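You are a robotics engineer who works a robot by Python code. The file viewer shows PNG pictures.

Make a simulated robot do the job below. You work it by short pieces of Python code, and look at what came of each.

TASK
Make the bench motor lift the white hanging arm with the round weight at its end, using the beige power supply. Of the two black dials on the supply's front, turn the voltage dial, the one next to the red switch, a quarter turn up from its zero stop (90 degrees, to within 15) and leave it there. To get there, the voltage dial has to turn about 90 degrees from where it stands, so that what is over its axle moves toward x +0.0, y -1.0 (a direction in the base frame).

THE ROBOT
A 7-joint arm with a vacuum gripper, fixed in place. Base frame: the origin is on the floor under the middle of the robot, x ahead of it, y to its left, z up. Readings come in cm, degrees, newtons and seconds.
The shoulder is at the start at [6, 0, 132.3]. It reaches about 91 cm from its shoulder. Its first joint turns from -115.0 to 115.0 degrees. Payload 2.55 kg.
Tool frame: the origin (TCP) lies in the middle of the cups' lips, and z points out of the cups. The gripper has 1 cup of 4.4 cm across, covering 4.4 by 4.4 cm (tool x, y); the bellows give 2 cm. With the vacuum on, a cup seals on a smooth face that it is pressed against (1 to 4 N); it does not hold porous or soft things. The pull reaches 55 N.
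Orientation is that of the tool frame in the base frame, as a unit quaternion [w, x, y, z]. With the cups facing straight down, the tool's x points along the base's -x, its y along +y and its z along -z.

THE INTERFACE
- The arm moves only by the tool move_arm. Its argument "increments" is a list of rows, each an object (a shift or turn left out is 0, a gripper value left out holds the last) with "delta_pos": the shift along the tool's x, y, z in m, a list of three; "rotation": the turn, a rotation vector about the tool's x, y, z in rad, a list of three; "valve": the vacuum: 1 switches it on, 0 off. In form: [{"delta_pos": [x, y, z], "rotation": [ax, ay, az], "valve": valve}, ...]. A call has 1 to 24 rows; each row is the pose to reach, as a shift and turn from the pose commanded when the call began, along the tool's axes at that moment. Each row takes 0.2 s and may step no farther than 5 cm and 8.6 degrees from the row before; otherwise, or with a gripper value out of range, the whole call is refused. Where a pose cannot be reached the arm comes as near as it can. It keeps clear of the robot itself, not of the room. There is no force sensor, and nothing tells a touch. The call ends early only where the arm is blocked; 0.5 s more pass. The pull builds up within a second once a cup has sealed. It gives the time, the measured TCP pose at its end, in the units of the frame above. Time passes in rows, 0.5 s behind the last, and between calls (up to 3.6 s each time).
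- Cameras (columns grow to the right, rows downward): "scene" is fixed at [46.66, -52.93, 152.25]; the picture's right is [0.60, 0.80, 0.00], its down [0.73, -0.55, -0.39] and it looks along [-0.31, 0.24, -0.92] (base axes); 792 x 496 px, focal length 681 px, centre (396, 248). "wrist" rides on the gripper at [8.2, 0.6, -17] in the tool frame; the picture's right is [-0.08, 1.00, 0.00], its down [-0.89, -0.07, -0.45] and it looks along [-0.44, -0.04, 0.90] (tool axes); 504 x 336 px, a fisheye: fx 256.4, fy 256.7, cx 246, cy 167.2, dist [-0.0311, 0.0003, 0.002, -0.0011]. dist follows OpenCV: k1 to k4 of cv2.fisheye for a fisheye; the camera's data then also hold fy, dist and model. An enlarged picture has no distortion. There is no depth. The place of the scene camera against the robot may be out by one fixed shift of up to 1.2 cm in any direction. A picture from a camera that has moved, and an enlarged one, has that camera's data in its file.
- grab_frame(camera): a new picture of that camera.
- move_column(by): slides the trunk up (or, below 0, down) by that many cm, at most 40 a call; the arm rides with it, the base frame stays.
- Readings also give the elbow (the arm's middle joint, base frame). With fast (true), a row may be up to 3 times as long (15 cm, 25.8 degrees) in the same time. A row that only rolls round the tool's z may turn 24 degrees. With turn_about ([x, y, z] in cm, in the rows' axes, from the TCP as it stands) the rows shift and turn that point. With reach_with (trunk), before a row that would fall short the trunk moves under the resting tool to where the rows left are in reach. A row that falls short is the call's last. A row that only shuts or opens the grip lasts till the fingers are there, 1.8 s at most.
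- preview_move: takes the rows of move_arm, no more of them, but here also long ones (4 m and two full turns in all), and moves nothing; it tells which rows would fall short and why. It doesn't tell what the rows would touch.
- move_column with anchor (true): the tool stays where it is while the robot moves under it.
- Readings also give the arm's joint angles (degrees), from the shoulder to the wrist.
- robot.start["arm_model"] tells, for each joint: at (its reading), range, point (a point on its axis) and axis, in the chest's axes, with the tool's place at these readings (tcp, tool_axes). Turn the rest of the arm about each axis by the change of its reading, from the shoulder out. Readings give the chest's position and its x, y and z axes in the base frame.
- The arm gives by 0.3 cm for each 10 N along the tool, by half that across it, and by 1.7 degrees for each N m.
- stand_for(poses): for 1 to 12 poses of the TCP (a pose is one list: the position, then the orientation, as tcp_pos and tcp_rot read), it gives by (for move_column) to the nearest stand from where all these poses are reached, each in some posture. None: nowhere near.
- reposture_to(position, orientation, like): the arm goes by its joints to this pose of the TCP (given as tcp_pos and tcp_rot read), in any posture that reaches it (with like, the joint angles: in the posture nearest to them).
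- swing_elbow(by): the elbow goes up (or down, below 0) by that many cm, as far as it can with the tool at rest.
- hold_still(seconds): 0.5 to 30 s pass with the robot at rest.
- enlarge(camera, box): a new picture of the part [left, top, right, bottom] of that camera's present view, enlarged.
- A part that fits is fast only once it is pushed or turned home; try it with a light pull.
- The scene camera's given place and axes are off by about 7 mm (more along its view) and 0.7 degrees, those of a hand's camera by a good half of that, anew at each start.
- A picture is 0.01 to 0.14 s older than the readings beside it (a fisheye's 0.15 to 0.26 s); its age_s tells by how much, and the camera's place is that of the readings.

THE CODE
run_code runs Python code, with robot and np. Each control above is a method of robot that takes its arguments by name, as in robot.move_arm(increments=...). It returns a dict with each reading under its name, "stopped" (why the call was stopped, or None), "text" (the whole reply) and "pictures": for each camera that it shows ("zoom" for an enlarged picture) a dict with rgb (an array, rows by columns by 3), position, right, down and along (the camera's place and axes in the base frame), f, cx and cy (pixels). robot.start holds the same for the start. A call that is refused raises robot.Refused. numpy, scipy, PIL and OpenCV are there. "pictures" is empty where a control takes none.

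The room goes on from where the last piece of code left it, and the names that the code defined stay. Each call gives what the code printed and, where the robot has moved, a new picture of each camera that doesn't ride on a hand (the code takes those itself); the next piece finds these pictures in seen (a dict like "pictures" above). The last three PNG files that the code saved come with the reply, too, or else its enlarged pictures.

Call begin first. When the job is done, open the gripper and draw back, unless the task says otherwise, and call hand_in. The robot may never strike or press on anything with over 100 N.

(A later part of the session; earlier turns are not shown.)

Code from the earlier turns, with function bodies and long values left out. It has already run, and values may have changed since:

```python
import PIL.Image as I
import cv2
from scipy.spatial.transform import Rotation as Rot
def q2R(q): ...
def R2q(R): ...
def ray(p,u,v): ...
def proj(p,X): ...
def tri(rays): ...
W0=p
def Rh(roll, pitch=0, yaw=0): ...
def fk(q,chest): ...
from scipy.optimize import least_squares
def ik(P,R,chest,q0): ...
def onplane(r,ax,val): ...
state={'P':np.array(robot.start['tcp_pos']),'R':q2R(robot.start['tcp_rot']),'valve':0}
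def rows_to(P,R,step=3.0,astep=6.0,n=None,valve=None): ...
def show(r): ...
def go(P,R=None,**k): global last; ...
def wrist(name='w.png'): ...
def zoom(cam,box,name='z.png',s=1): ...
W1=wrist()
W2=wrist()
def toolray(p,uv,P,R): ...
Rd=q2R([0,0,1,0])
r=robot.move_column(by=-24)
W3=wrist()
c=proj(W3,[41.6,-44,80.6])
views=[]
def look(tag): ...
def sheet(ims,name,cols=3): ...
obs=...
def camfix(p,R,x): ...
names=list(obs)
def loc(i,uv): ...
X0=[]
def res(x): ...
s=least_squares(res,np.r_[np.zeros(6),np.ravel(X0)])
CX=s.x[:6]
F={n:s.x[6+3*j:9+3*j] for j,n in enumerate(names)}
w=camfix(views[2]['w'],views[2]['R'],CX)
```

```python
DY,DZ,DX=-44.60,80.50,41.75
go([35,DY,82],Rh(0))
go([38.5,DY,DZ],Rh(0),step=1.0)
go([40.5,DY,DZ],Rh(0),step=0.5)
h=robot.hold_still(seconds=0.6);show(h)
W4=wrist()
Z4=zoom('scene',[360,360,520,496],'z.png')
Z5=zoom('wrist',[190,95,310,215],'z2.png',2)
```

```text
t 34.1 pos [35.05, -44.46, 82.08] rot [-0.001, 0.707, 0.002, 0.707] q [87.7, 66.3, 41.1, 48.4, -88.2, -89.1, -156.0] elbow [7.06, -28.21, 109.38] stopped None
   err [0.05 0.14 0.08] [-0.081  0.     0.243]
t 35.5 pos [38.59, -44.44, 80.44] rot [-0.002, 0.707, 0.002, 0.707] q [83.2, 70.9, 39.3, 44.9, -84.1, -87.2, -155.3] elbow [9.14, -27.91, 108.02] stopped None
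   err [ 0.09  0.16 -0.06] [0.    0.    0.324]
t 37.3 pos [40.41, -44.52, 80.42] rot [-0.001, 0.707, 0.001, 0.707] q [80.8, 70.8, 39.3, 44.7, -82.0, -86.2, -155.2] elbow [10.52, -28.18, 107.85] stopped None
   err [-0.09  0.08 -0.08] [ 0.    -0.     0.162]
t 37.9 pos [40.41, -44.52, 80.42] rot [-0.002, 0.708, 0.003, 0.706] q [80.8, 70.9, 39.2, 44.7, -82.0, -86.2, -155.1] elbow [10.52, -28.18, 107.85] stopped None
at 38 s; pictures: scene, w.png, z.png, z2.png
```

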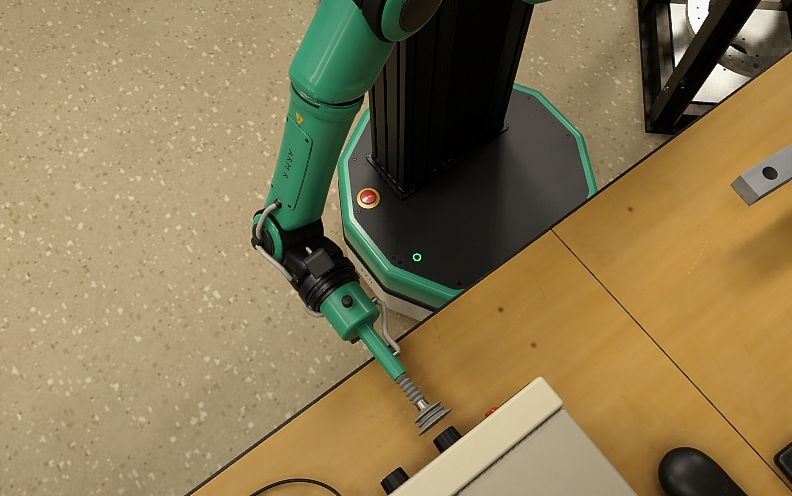

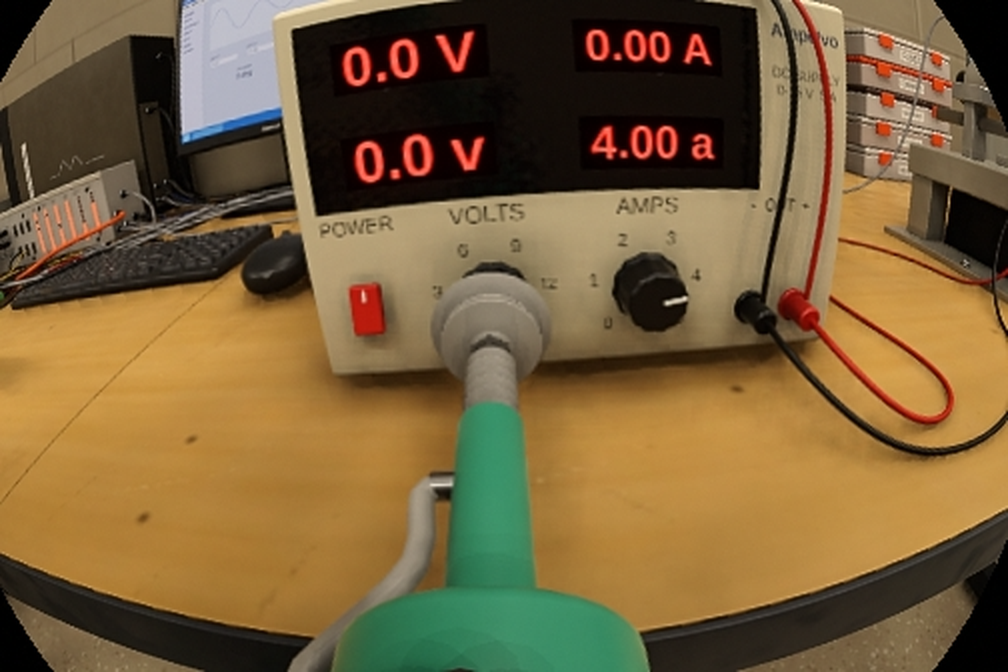

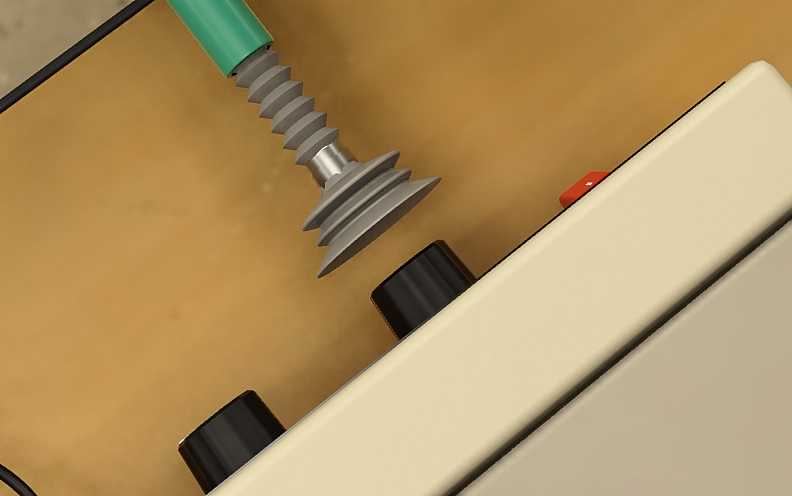

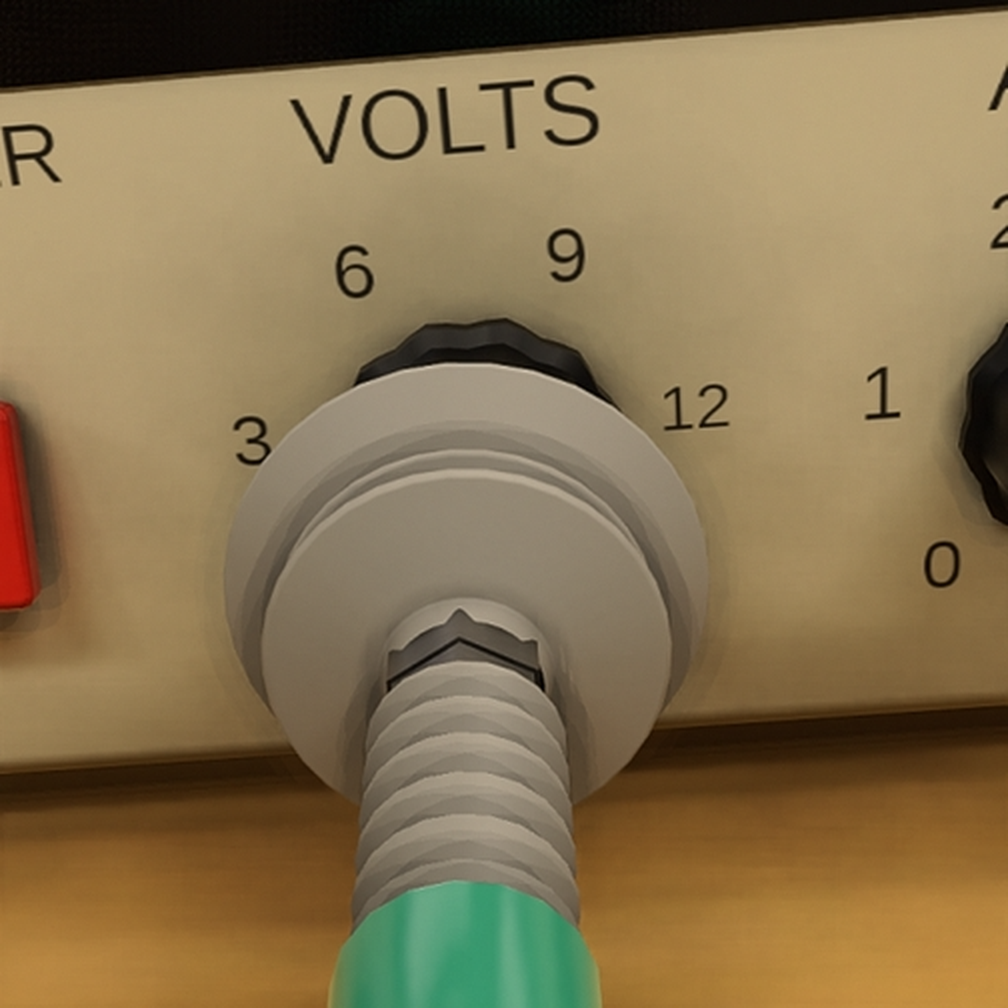

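```python
a=onplane(ray(Z4,318,278),2,81);b=onplane(ray(Z4,441,178),2,81);c=onplane(ray(Z4,370,295),2,81);d=onplane(ray(Z4,441,239),2,81)
print((a+b)/2,np.linalg.norm(a-b),(c+d)/2,np.linalg.norm(c-d))
go([42.25,DY,DZ],Rh(0),step=0.2)
h=robot.hold_still(seconds=0.6);show(h)
W5=wrist()
Z6=zoom('scene',[360,360,520,496],'z.png')
Z7=zoom('wrist',[190,95,310,215],'z2.png',2)
```

```text
[ 40.374 -43.097  81.   ] 4.46876324235326 [ 41.649 -43.192  81.   ] 2.533578928909535
t 40.0 pos [42.24, -44.41, 80.52] rot [-0.002, 0.707, 0.002, 0.707] q [78.6, 71.4, 38.8, 44.0, -80.0, -85.2, -154.7] elbow [11.4, -27.72, 107.17] stopped None
   err [-0.01  0.19  0.02] [0.    0.    0.324]
t 40.6 pos [42.21, -44.41, 80.51] rot [-0.001, 0.708, 0.002, 0.706] q [78.6, 71.4, 38.8, 44.1, -80.0, -85.1, -154.7] elbow [11.4, -27.72, 107.17] stopped None
at 41 s; pictures: scene, w.png, z.png, z2.png
```

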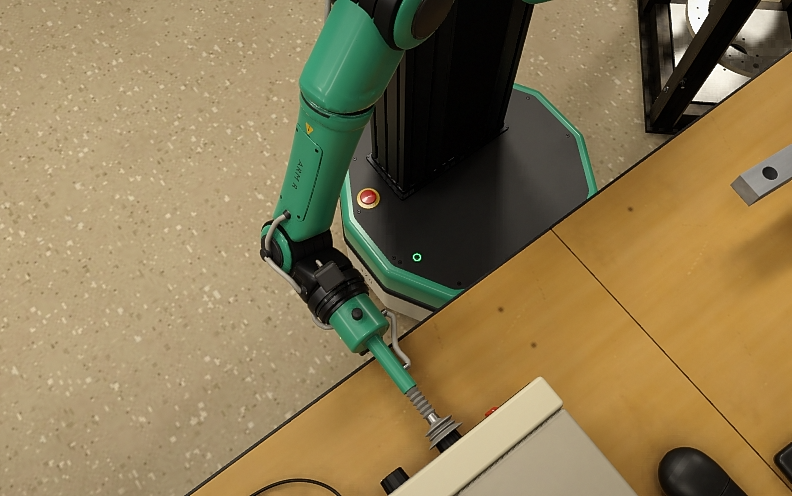

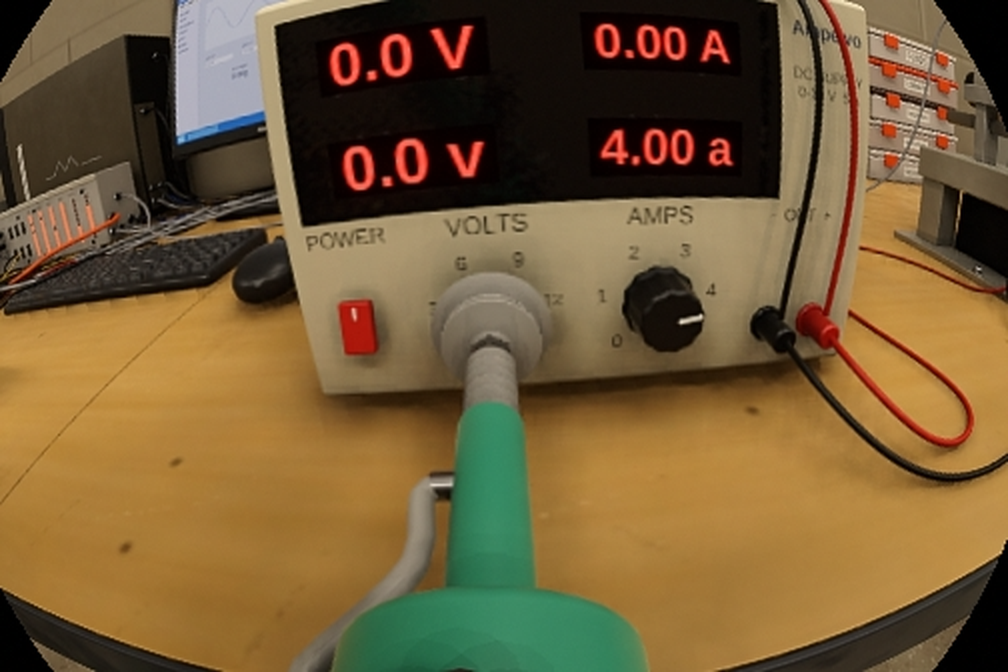

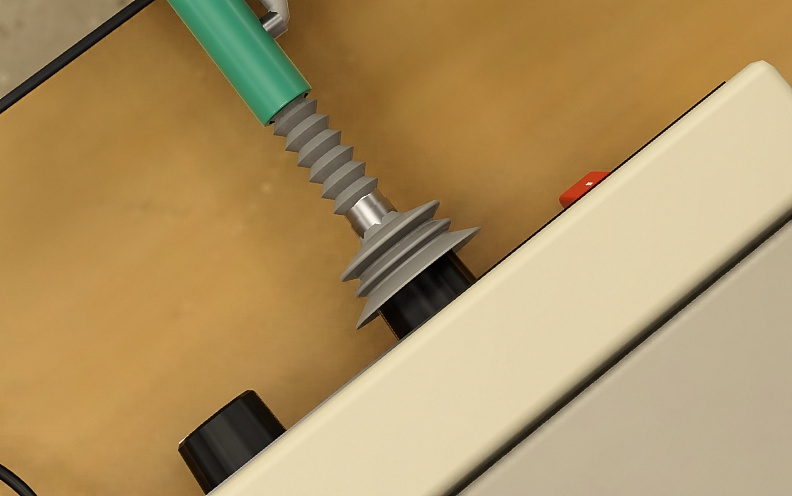

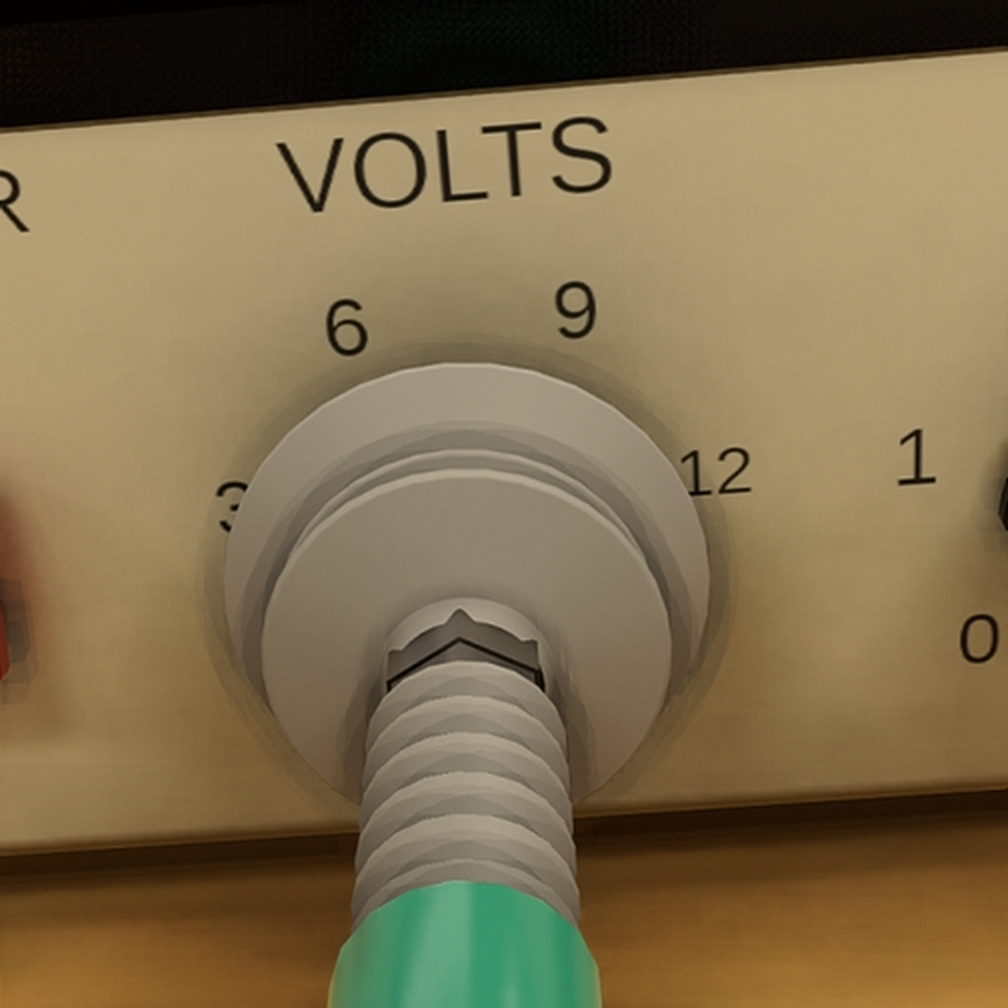

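```python
def cupshift():
    zz=robot.enlarge(camera='wrist',box=[190,95,310,215])['pictures']['zoom']
    g=cv2.cvtColor(zz['rgb'],cv2.COLOR_RGB2GRAY).astype(np.float32);g0=cv2.cvtColor(Z7['rgb'],cv2.COLOR_RGB2GRAY).astype(np.float32)
    T=g0[205:255,170:300]
    m=cv2.matchTemplate(g[185:315,155:315],T,cv2.TM_CCOEFF_NORMED);_,mx,_,l=cv2.minMaxLoc(m)
    return (l[0]-15,l[1]-20,round(mx,2)),zz
print(cupshift()[0])
for x in (42.55,42.85,43.15,43.45):
    go([x,DY-0.12,DZ],Rh(0),step=0.15)
    robot.hold_still(seconds=0.5)
    cs,zz=cupshift();print(x,cs)
    if cs[1]>=2: break
W5=wrist()
Z8=zoom('scene',[360,360,520,496],'z.png')
I.fromarray(zz['rgb']).save('z2.png')
```

```text
(0, 0, 1.0)
t 41.5 pos [42.45, -44.48, 80.48] rot [-0.001, 0.708, 0.002, 0.707] q [78.4, 72.1, 38.2, 43.4, -79.9, -85.0, -154.2] elbow [11.82, -27.79, 107.55] stopped None
   err [-0.1   0.24 -0.02] [-0.081  0.081  0.243]
42.55 (0, 0, 1.0)
t 42.9 pos [42.79, -44.54, 80.42] rot [-0.001, 0.708, 0.002, 0.707] q [78.0, 72.0, 38.3, 43.5, -79.5, -84.8, -154.3] elbow [12.06, -27.83, 107.26] stopped None
   err [-0.06  0.18 -0.08] [-0.081  0.081  0.243]
42.85 (0, 2, 0.97)
at 43 s; pictures: scene, w.png, z.png, z2.png
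```

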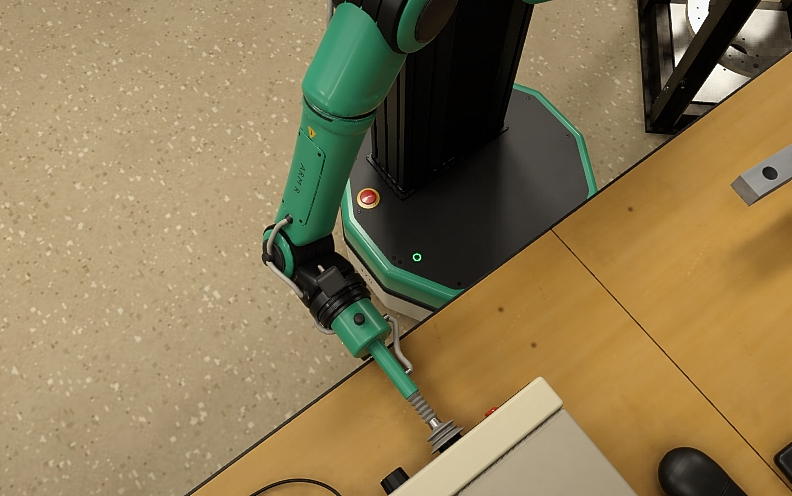

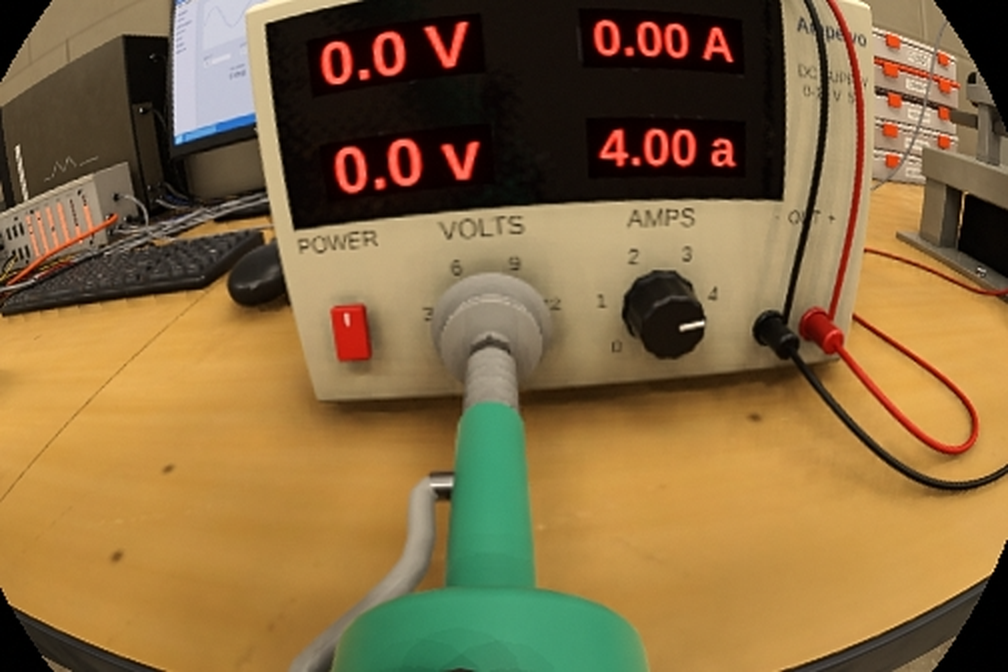

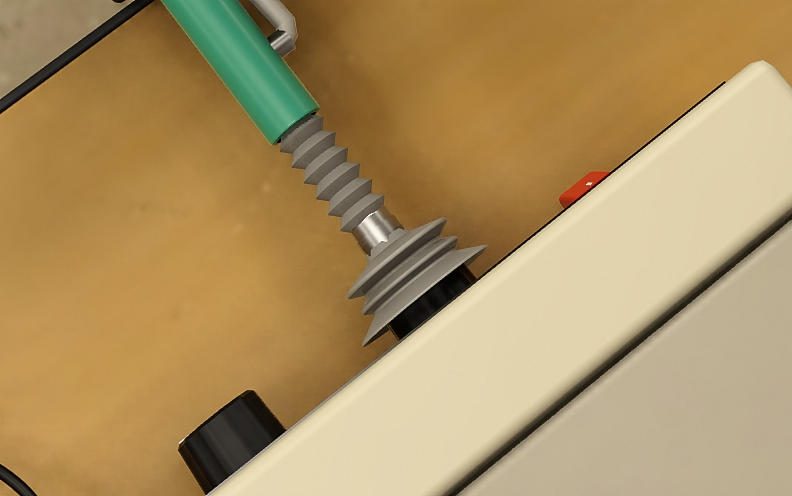

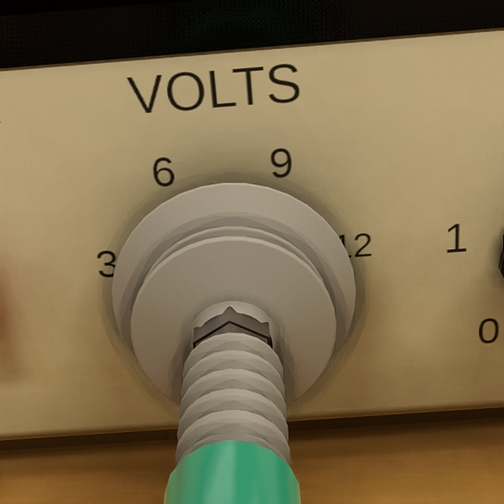

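```python
go([43.45,DY-0.12,DZ+0.03],Rh(0),step=0.15)
robot.hold_still(seconds=0.5)
print(cupshift()[0])
go([43.45,DY-0.12,DZ+0.03],Rh(20),astep=2.5)
robot.hold_still(seconds=0.5)
cs,zz=cupshift();print(cs)
W5=wrist()
Z8=zoom('scene',[360,360,520,496],'z.png')
```

```text
t 44.5 pos [42.88, -44.6, 80.29] rot [0.001, 0.71, -0.002, 0.704] q [77.6, 71.6, 38.5, 43.7, -79.1, -84.1, -154.3] elbow [12.2, -27.68, 107.46] stopped None
   err [-0.57  0.12 -0.24] [ 0.081  0.486 -0.243]
(0, 5, 0.96)
t 46.9 pos [42.94, -44.89, 80.69] rot [-0.125, 0.703, -0.111, 0.691] q [77.8, 73.0, 35.0, 44.9, -80.6, -84.2, -134.1] elbow [12.22, -28.26, 107.72] stopped None
   err [-0.51 -0.17  0.16] [-0.782  0.761  1.286]
(0, 6, 0.8)
at 47 s; pictures: scene, w.png, z.png
```

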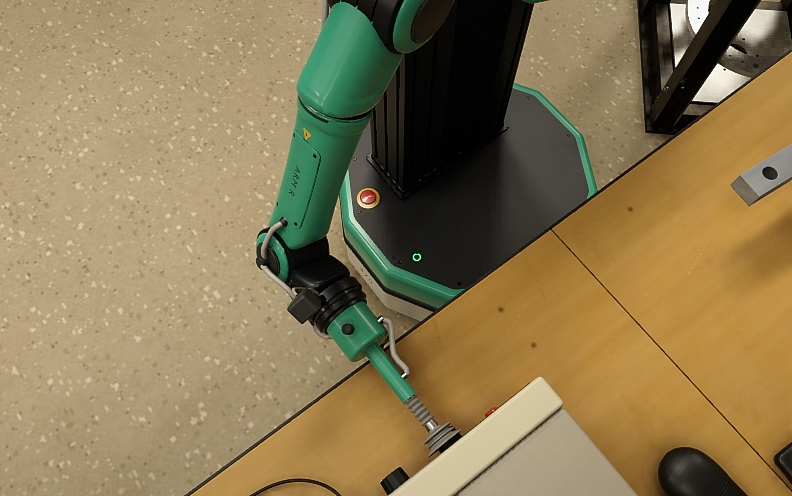

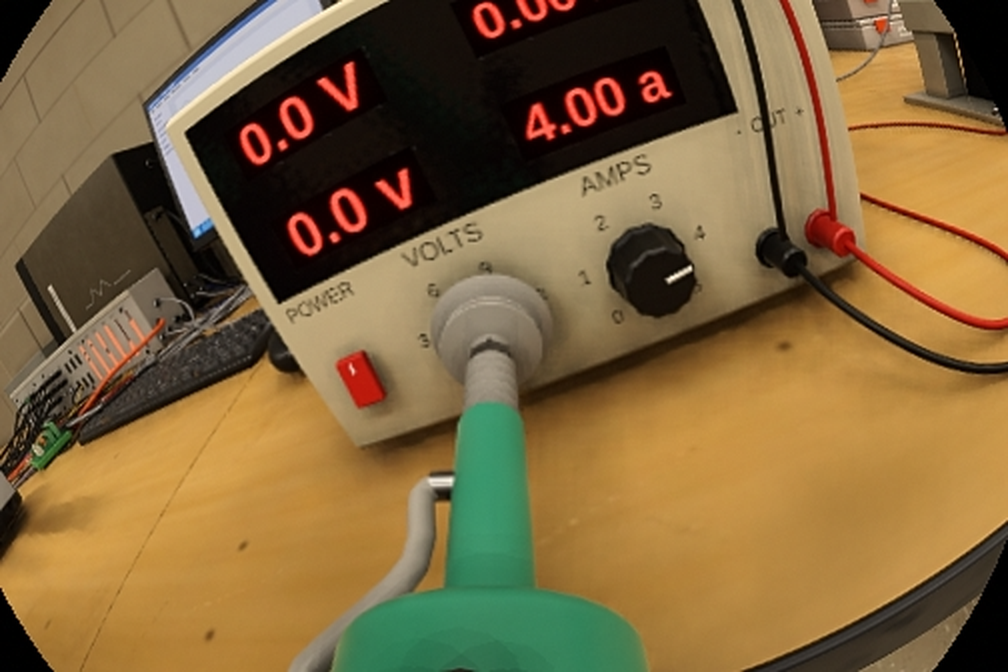

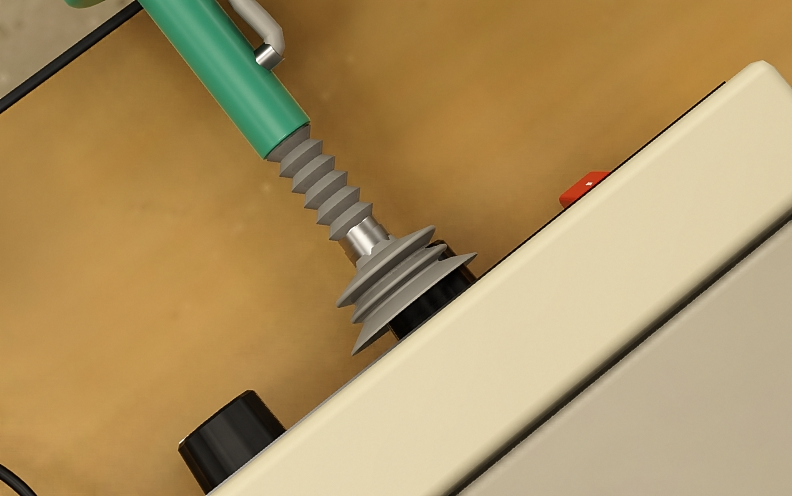

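```python
Z9=zoom('scene',[320,300,440,400],'z2.png')
go([40.0,DY-0.05,DZ+0.1],Rh(20),step=0.4)
go([38.0,DY-0.05,DZ+0.5],Rh(60),astep=6)
robot.hold_still(seconds=0.5)
W6=wrist()
Z10=zoom('scene',[280,250,460,420],'z.png')
# table height and edge from calibrated wrist views
w4=camfix(W4,Rh(0),CX);w3=camfix(W3,Rh(0),CX);w2=camfix(W2,Rh(0,15),CX)
print('spot',tri([ray(w4,191/2,440/2),ray(w2,376/2,506/2),ray(camfix(W0,Rd,CX),601/2,409/2),ray(camfix(W1,Rd,CX),709/2,364/2)]))
print('spot',tri([ray(w4,143/2,517/2),ray(w2,375/2,553/2),ray(w3,195/2,438/2),ray(camfix(W0,Rd,CX),601/2,362/2)]))
for zt in (75.2,75.6,76):
    print(zt,onplane(ray(w3,380/2,491/2),2,zt),onplane(ray(w3,600/2,480/2),2,zt),onplane(ray(w4,330/2,630/2),2,zt),onplane(ray(w2,600/2,578/2),2,zt))
```

```text
t 49.5 pos [40.0, -44.37, 80.69] rot [-0.125, 0.695, -0.121, 0.698] q [81.5, 71.6, 37.1, 46.7, -82.5, -86.9, -135.7] elbow [10.09, -28.62, 107.59] stopped None
   err [0.   0.28 0.09] [ 0.03  -0.296  0.277]
t 51.3 pos [37.99, -44.41, 81.06] rot [-0.355, 0.611, -0.352, 0.613] q [84.0, 71.6, 33.2, 52.3, -84.6, -88.0, -97.3] elbow [9.14, -29.07, 108.95] stopped None
   err [-0.01  0.24  0.06] [ 0.023 -0.262  0.13 ]
spot (array([ 40.216, -29.379,  75.567]), [0.22394791208554596, 0.41161123978680403, 0.2851053452621982, 0.40083070851353547])
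spot (array([ 34.736, -29.75 ,  75.62 ]), [0.11049287828673571, 0.19923068935199326, 0.11312550051341302, 0.35204235896037367])
75.2 [ 31.078 -42.896  75.2  ] [ 31.075 -53.621  75.2  ] [ 31.167 -39.538  75.2  ] [ 31.342 -51.814  75.2  ]
75.6 [ 30.655 -43.064  75.6  ] [ 30.653 -53.536  75.6  ] [ 30.939 -39.719  75.6  ] [ 31.193 -51.756  75.6  ]
76 [ 30.233 -43.232  76.   ] [ 30.23  -53.452  76.   ] [ 30.712 -39.901  76.   ] [ 31.043 -51.699  76.   ]
at 52 s; pictures: scene, z2.png, w.png, z.png
```

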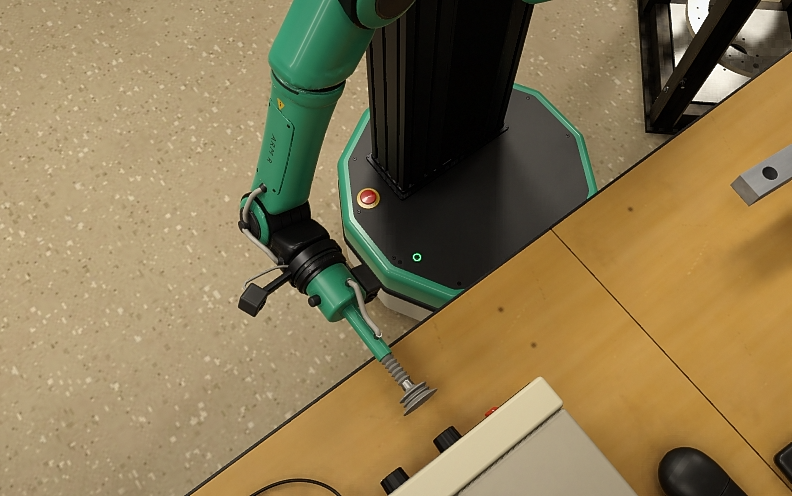

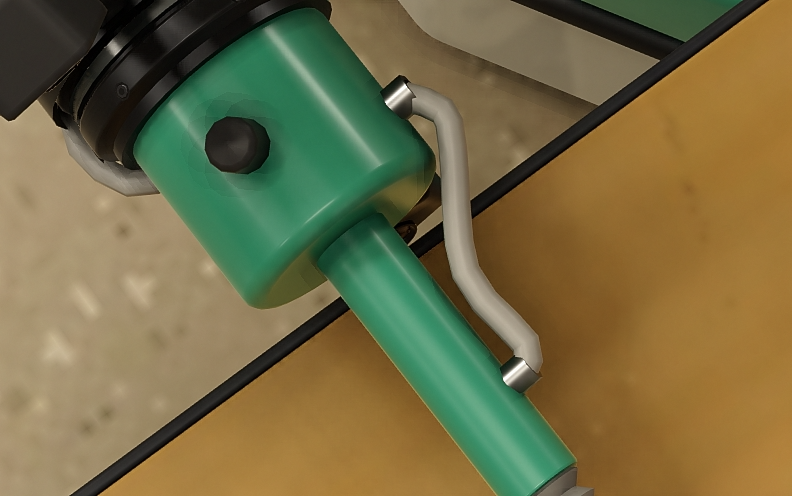

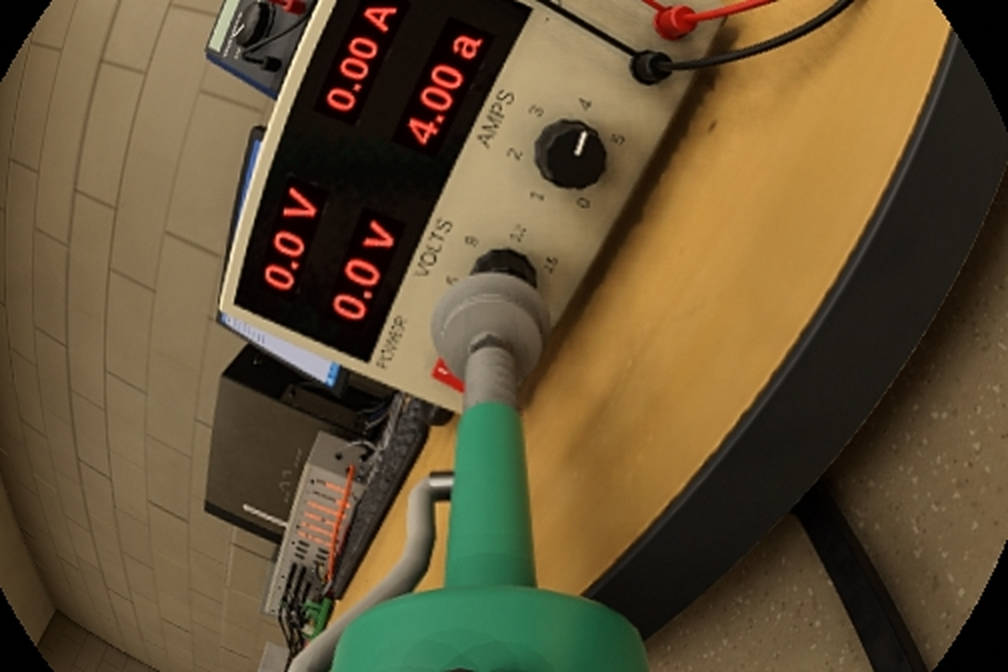

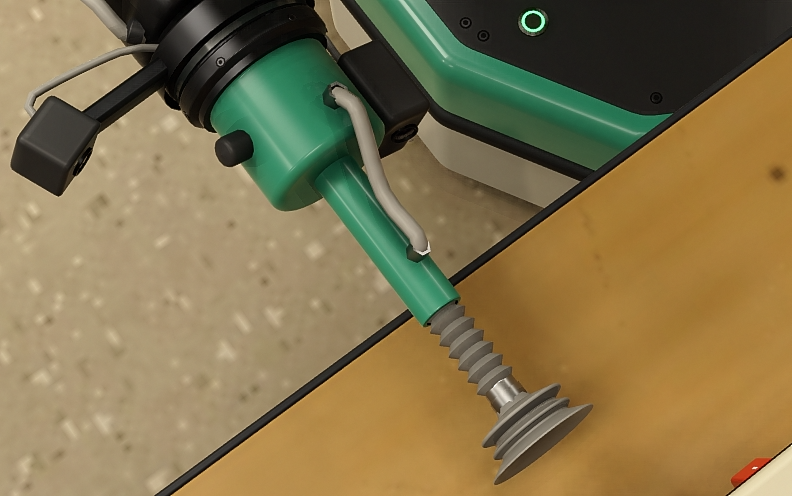

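```python
go([38.0,DY-0.05,DZ+0.3],Rh(90),astep=6)
h=robot.hold_still(seconds=0.5);show(h)
Z11=zoom('scene',[240,240,440,400],'z.png')
Pm=np.array(h['tcp_pos']);Rm=q2R(h['tcp_rot'])
off=np.array([-0.05,1.35,0.4])
im=np.ascontiguousarray(Z11['rgb'].copy())
for xt in range(-8,11,2):
    for zt in range(-20,1,2):
        u=proj(Z11,Pm+off+Rm@np.array([xt,0,zt]));cv2.circle(im,(int(u[0]),int(u[1])),2,(255,0,0) if xt else (255,255,0),-1)
I.fromarray(im).resize((im.shape[1]*2,im.shape[0]*2),I.LANCZOS).save('z.png')
```

```text
t 53.1 pos [37.91, -44.6, 80.82] rot [0.502, -0.5, 0.499, -0.499] q [84.1, 73.5, 29.6, 54.6, -84.8, -87.9, -67.6] elbow [8.98, -29.42, 108.82] stopped None
   err [-0.09  0.05  0.02] [ 0.115 -0.115  0.229]
t 53.6 pos [37.91, -44.6, 80.83] rot [0.502, -0.501, 0.498, -0.5] q [84.1, 73.4, 29.6, 54.6, -84.8, -87.9, -67.7] elbow [8.95, -29.46, 108.8] stopped None
at 54 s; pictures: scene, z.png
```

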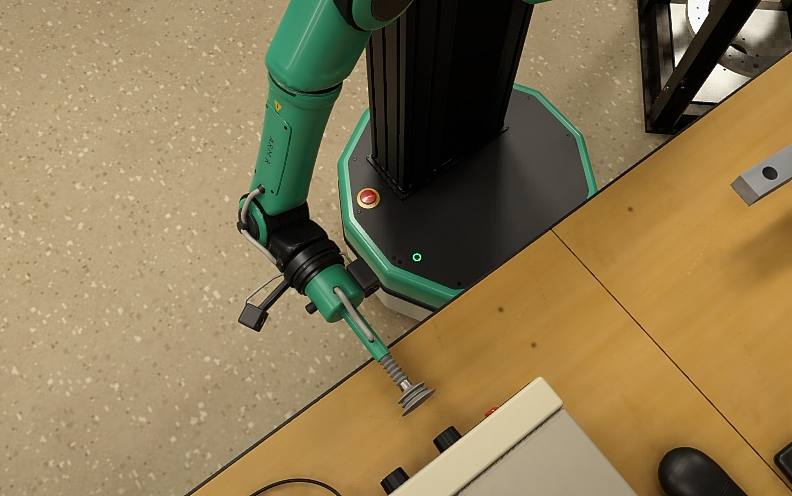

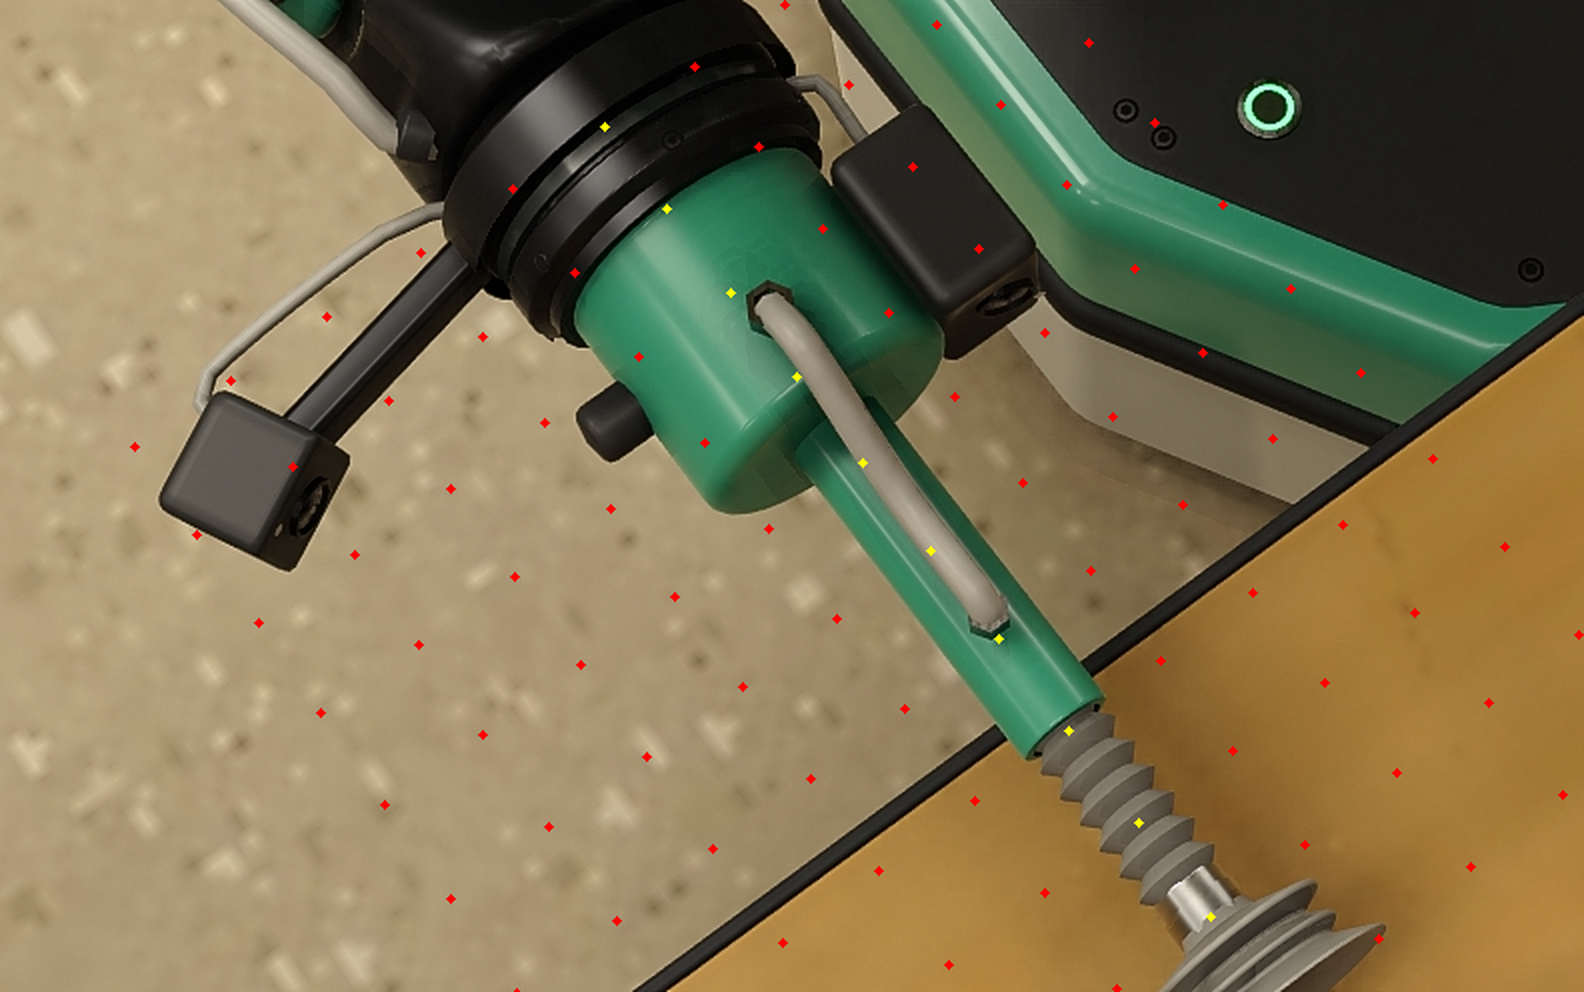

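```python
go([40.5,DY-0.1,DZ],Rh(60),astep=6)
go([42.5,DY-0.1,DZ],Rh(60),step=0.3)
robot.hold_still(seconds=0.5);print(cupshift()[0])
for x in (42.9,43.2,43.5):
    go([x,DY-0.1,DZ],Rh(60),step=0.15)
    robot.hold_still(seconds=0.5)
    cs,zz=cupshift();print(x,cs)
    if x-last['tcp_pos'][0]>0.35: break
W5=wrist()
Z8=zoom('scene',[340,330,520,480],'z.png')
I.fromarray(zz['rgb']).save('z2.png')
```

```text
t 55.0 pos [40.35, -44.52, 80.55] rot [-0.357, 0.613, -0.35, 0.611] q [80.9, 73.3, 32.6, 50.1, -82.1, -86.5, -96.4] elbow [10.46, -29.21, 108.03] stopped None
   err [-0.15  0.18  0.05] [ 0.023 -0.143  0.573]
t 56.7 pos [42.57, -44.63, 80.46] rot [-0.357, 0.613, -0.351, 0.611] q [78.4, 74.4, 31.9, 48.9, -79.9, -85.4, -95.5] elbow [12.07, -28.6, 107.43] stopped None
   err [ 0.07  0.07 -0.04] [ 0.093 -0.103  0.502]
(0, 0, 0.52)
t 58.2 pos [42.89, -44.47, 80.45] rot [-0.357, 0.613, -0.351, 0.611] q [78.0, 74.3, 31.9, 49.0, -79.4, -85.2, -95.6] elbow [12.12, -28.33, 107.9] stopped None
   err [-0.01  0.23 -0.05] [ 0.093 -0.103  0.502]
42.9 (0, 3, 0.52)
t 59.5 pos [42.98, -44.52, 80.45] rot [-0.357, 0.613, -0.351, 0.611] q [77.6, 74.2, 32.0, 49.0, -79.1, -85.0, -95.6] elbow [12.53, -28.33, 107.63] stopped None
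   err [-0.22  0.18 -0.05] [ 0.093 -0.103  0.502]
43.2 (0, 8, 0.5)
t 60.8 pos [43.38, -44.52, 80.56] rot [-0.357, 0.613, -0.351, 0.611] q [77.2, 74.4, 31.8, 48.8, -78.7, -84.9, -95.5] elbow [12.29, -28.26, 107.98] stopped None
   err [-0.12  0.18  0.06] [ 0.093 -0.103  0.502]
43.5 (0, 15, 0.48)
at 61 s; pictures: scene, w.png, z.png, z2.png
```

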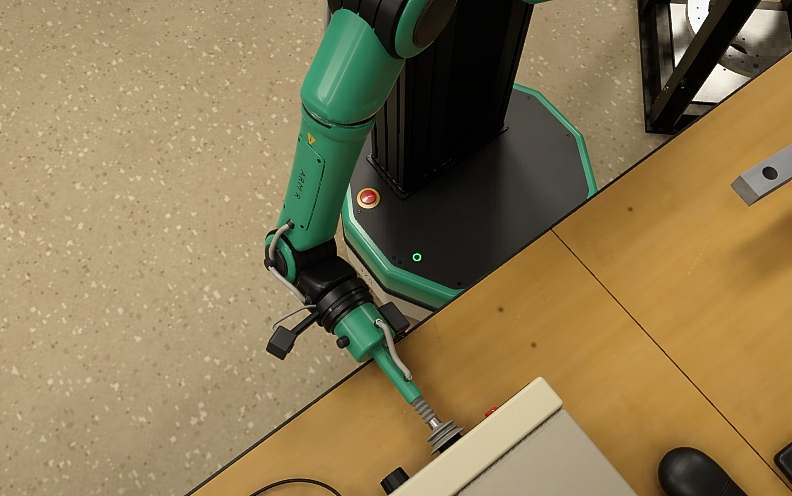

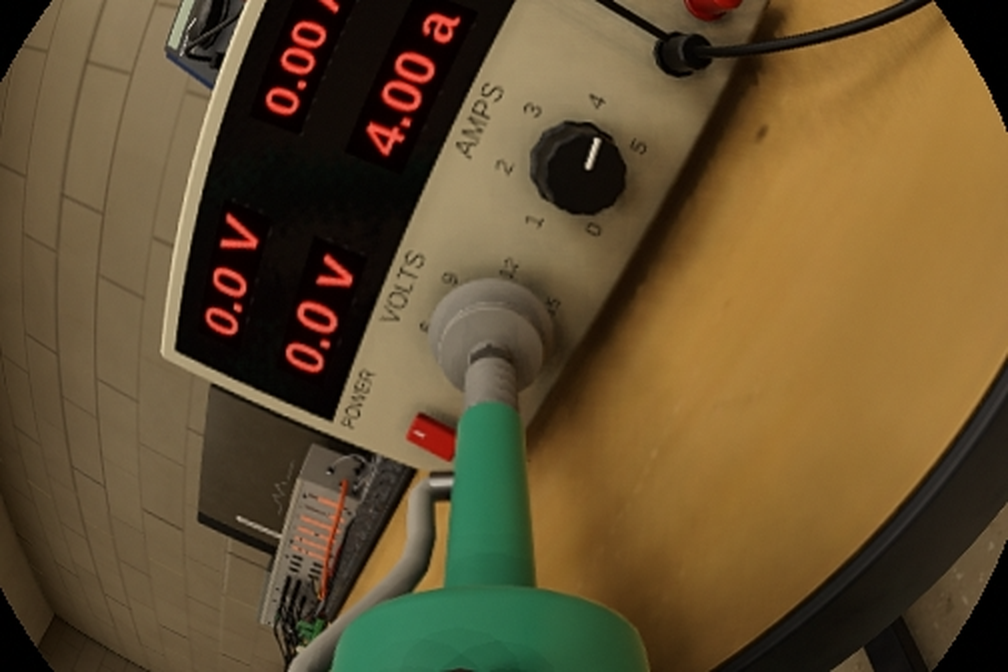

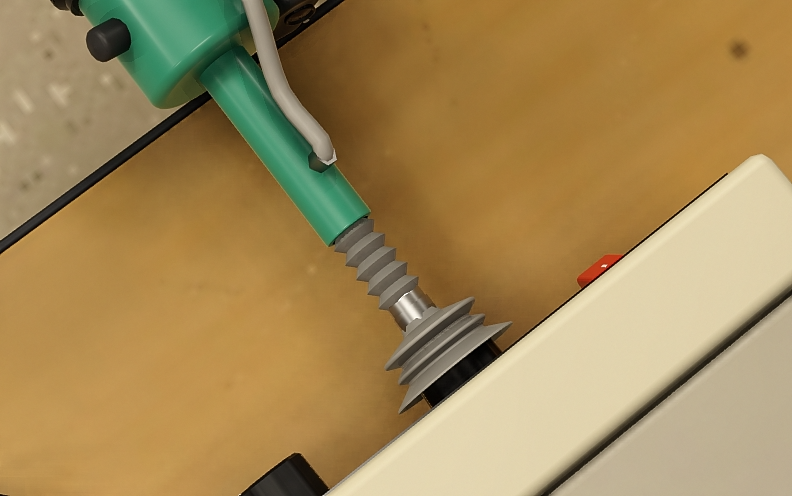

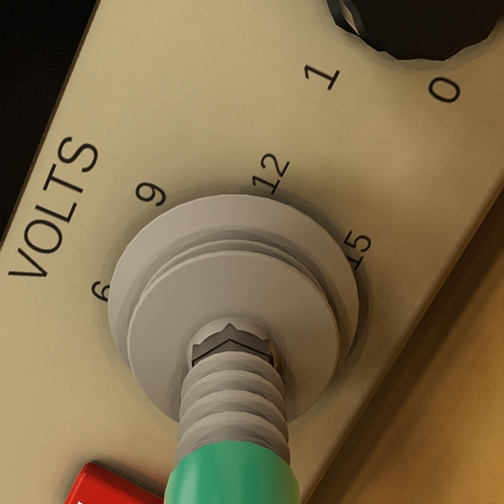

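```python
go([43.5,DY-0.1,DZ],Rh(80),astep=2.5)
robot.hold_still(seconds=0.5)
W5=wrist()
Z8=zoom('scene',[340,330,520,480],'z.png')
```

```text
t 63.3 pos [43.37, -44.51, 80.59] rot [-0.457, 0.543, -0.451, 0.54] q [77.3, 75.1, 29.6, 50.7, -78.8, -85.0, -76.1] elbow [12.46, -28.56, 107.92] stopped None
   err [-0.13  0.19  0.09] [-0.046 -0.126  0.529]
at 64 s; pictures: scene, w.png, z.png
```

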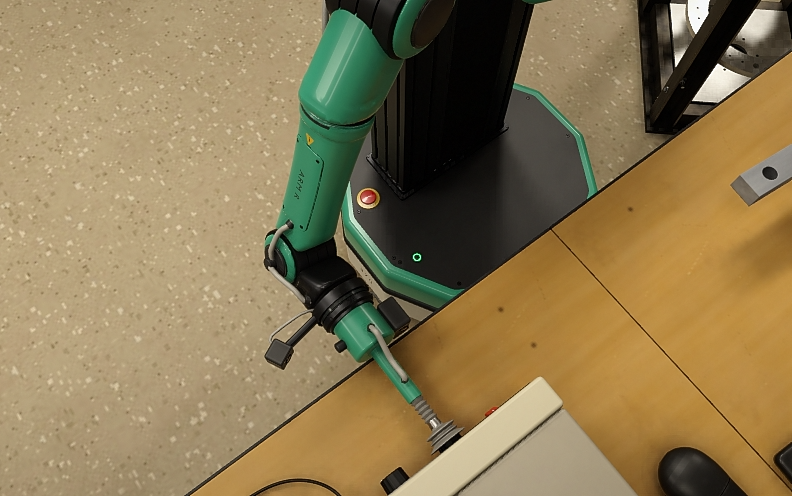

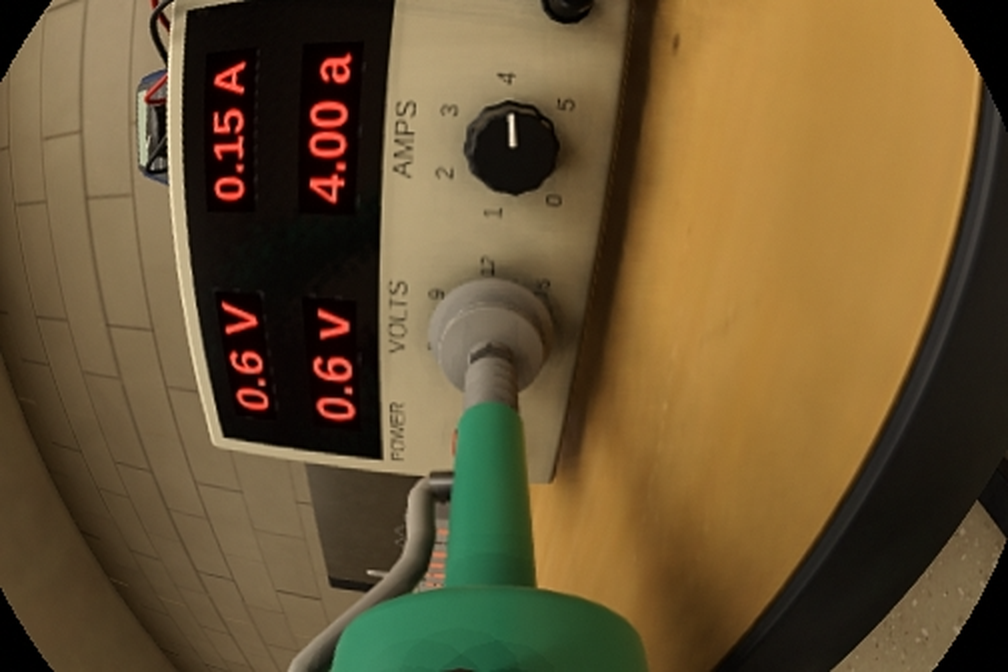

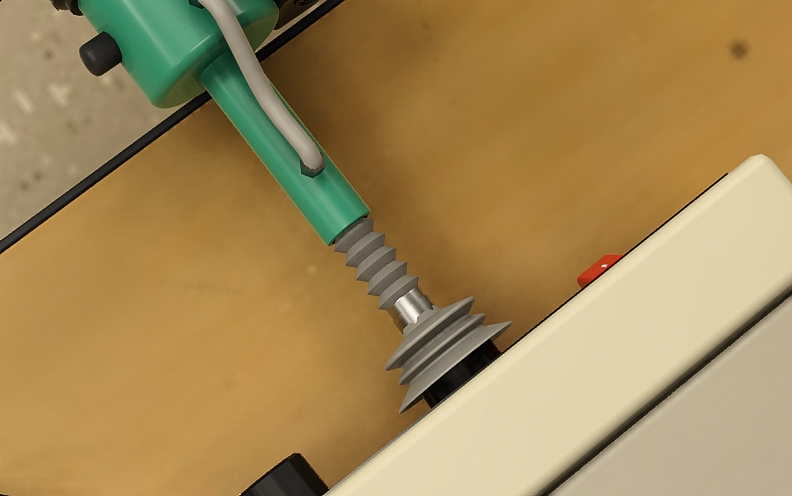

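```python
go([43.9,DY-0.12,DZ-0.03],Rh(80),step=0.15)
go([43.9,DY-0.12,DZ-0.03],Rh(110),astep=2.5)
robot.hold_still(seconds=0.5)
W5=wrist()
Z8=zoom('scene',[250,290,530,480],'z.png')
```

```text
t 64.7 pos [43.71, -44.57, 80.48] rot [-0.458, 0.543, -0.452, 0.54] q [76.8, 75.3, 29.5, 50.5, -78.4, -84.8, -75.9] elbow [12.74, -28.57, 107.88] stopped None
   err [-0.19  0.15  0.01] [ 0.078 -0.126  0.529]
t 67.5 pos [43.67, -44.38, 80.62] rot [0.58, -0.406, 0.578, -0.406] q [76.7, 75.9, 26.7, 53.7, -77.9, -84.9, -47.0] elbow [12.63, -29.09, 108.37] stopped None
   err [-0.23  0.34  0.15] [-0.077 -0.133  0.093]
at 68 s; pictures: scene, w.png, z.png
```

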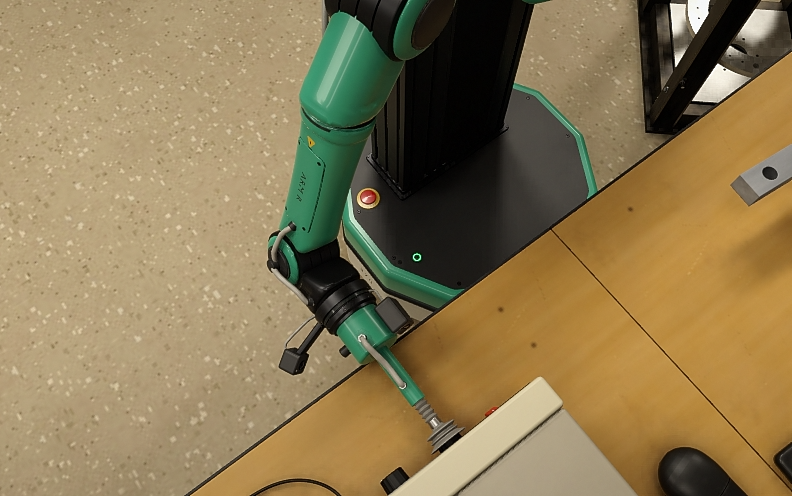

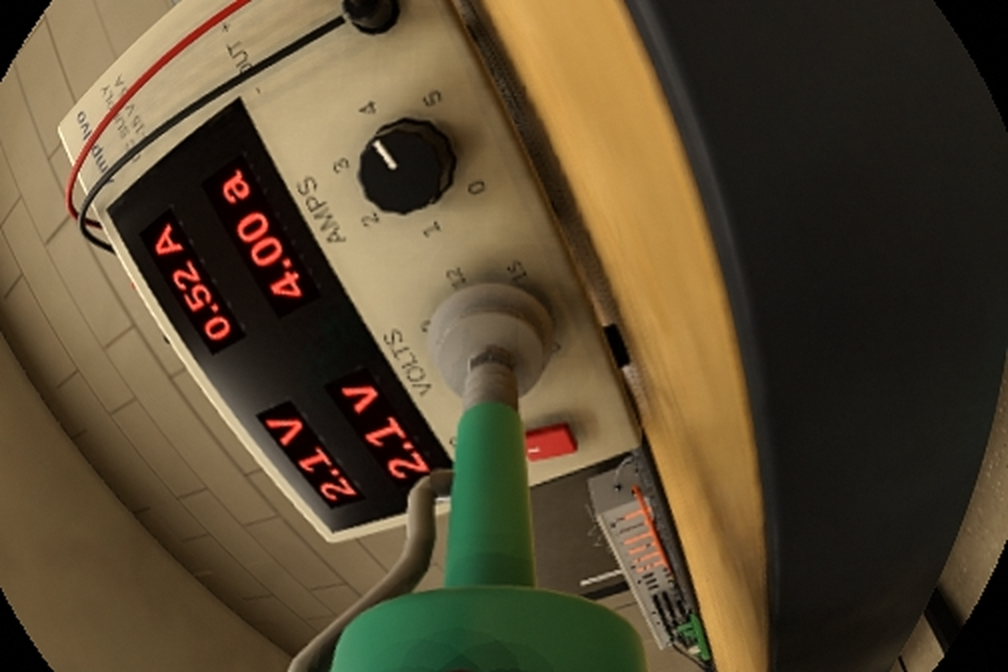

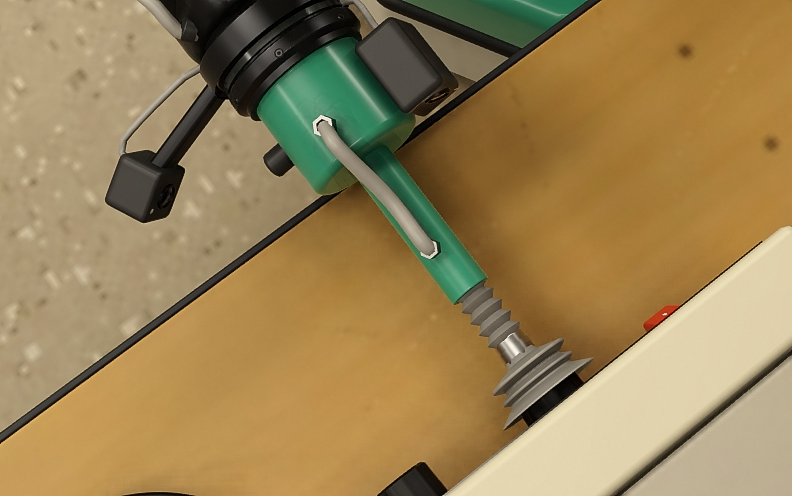

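```python
go([41.0,DY-0.12,DZ],Rh(110),step=0.3)
go([34,DY,84],Rh(60),astep=6)
go([27,-45,92],Rh(0,20,-25),astep=6)
robot.hold_still(seconds=0.6)
W7=wrist()
c=proj(W7,[41.75,DY,DZ]);print(c)
Z12=zoom('wrist',[c[0]-50,c[1]-70,c[0]+50,c[1]+30],'z.png',2)
```

```text
t 70.4 pos [40.93, -44.5, 80.57] rot [0.58, -0.405, 0.579, -0.404] q [80.3, 75.0, 27.6, 54.8, -81.1, -86.4, -47.7] elbow [11.08, -29.13, 108.39] stopped None
   err [-0.07  0.22  0.07] [ 0.169 -0.02   0.113]
t 72.6 pos [33.98, -44.37, 84.13] rot [-0.357, 0.612, -0.352, 0.612] q [89.1, 63.7, 36.7, 56.9, -89.3, -89.8, -97.2] elbow [6.52, -28.75, 111.83] stopped None
   err [-0.02  0.23  0.13] [ 0.163 -0.203  0.351]
t 75.2 pos [26.97, -44.85, 92.01] rot [0.122, 0.799, -0.174, 0.562] q [93.9, 14.0, 55.6, 89.7, -77.9, -64.2, -158.4] elbow [4.68, -19.6, 129.45] stopped None
   err [-0.03  0.15  0.01] [-0.067 -0.229  0.454]
[204.169 157.367]
at 76 s; pictures: scene, w.png, z.png
```

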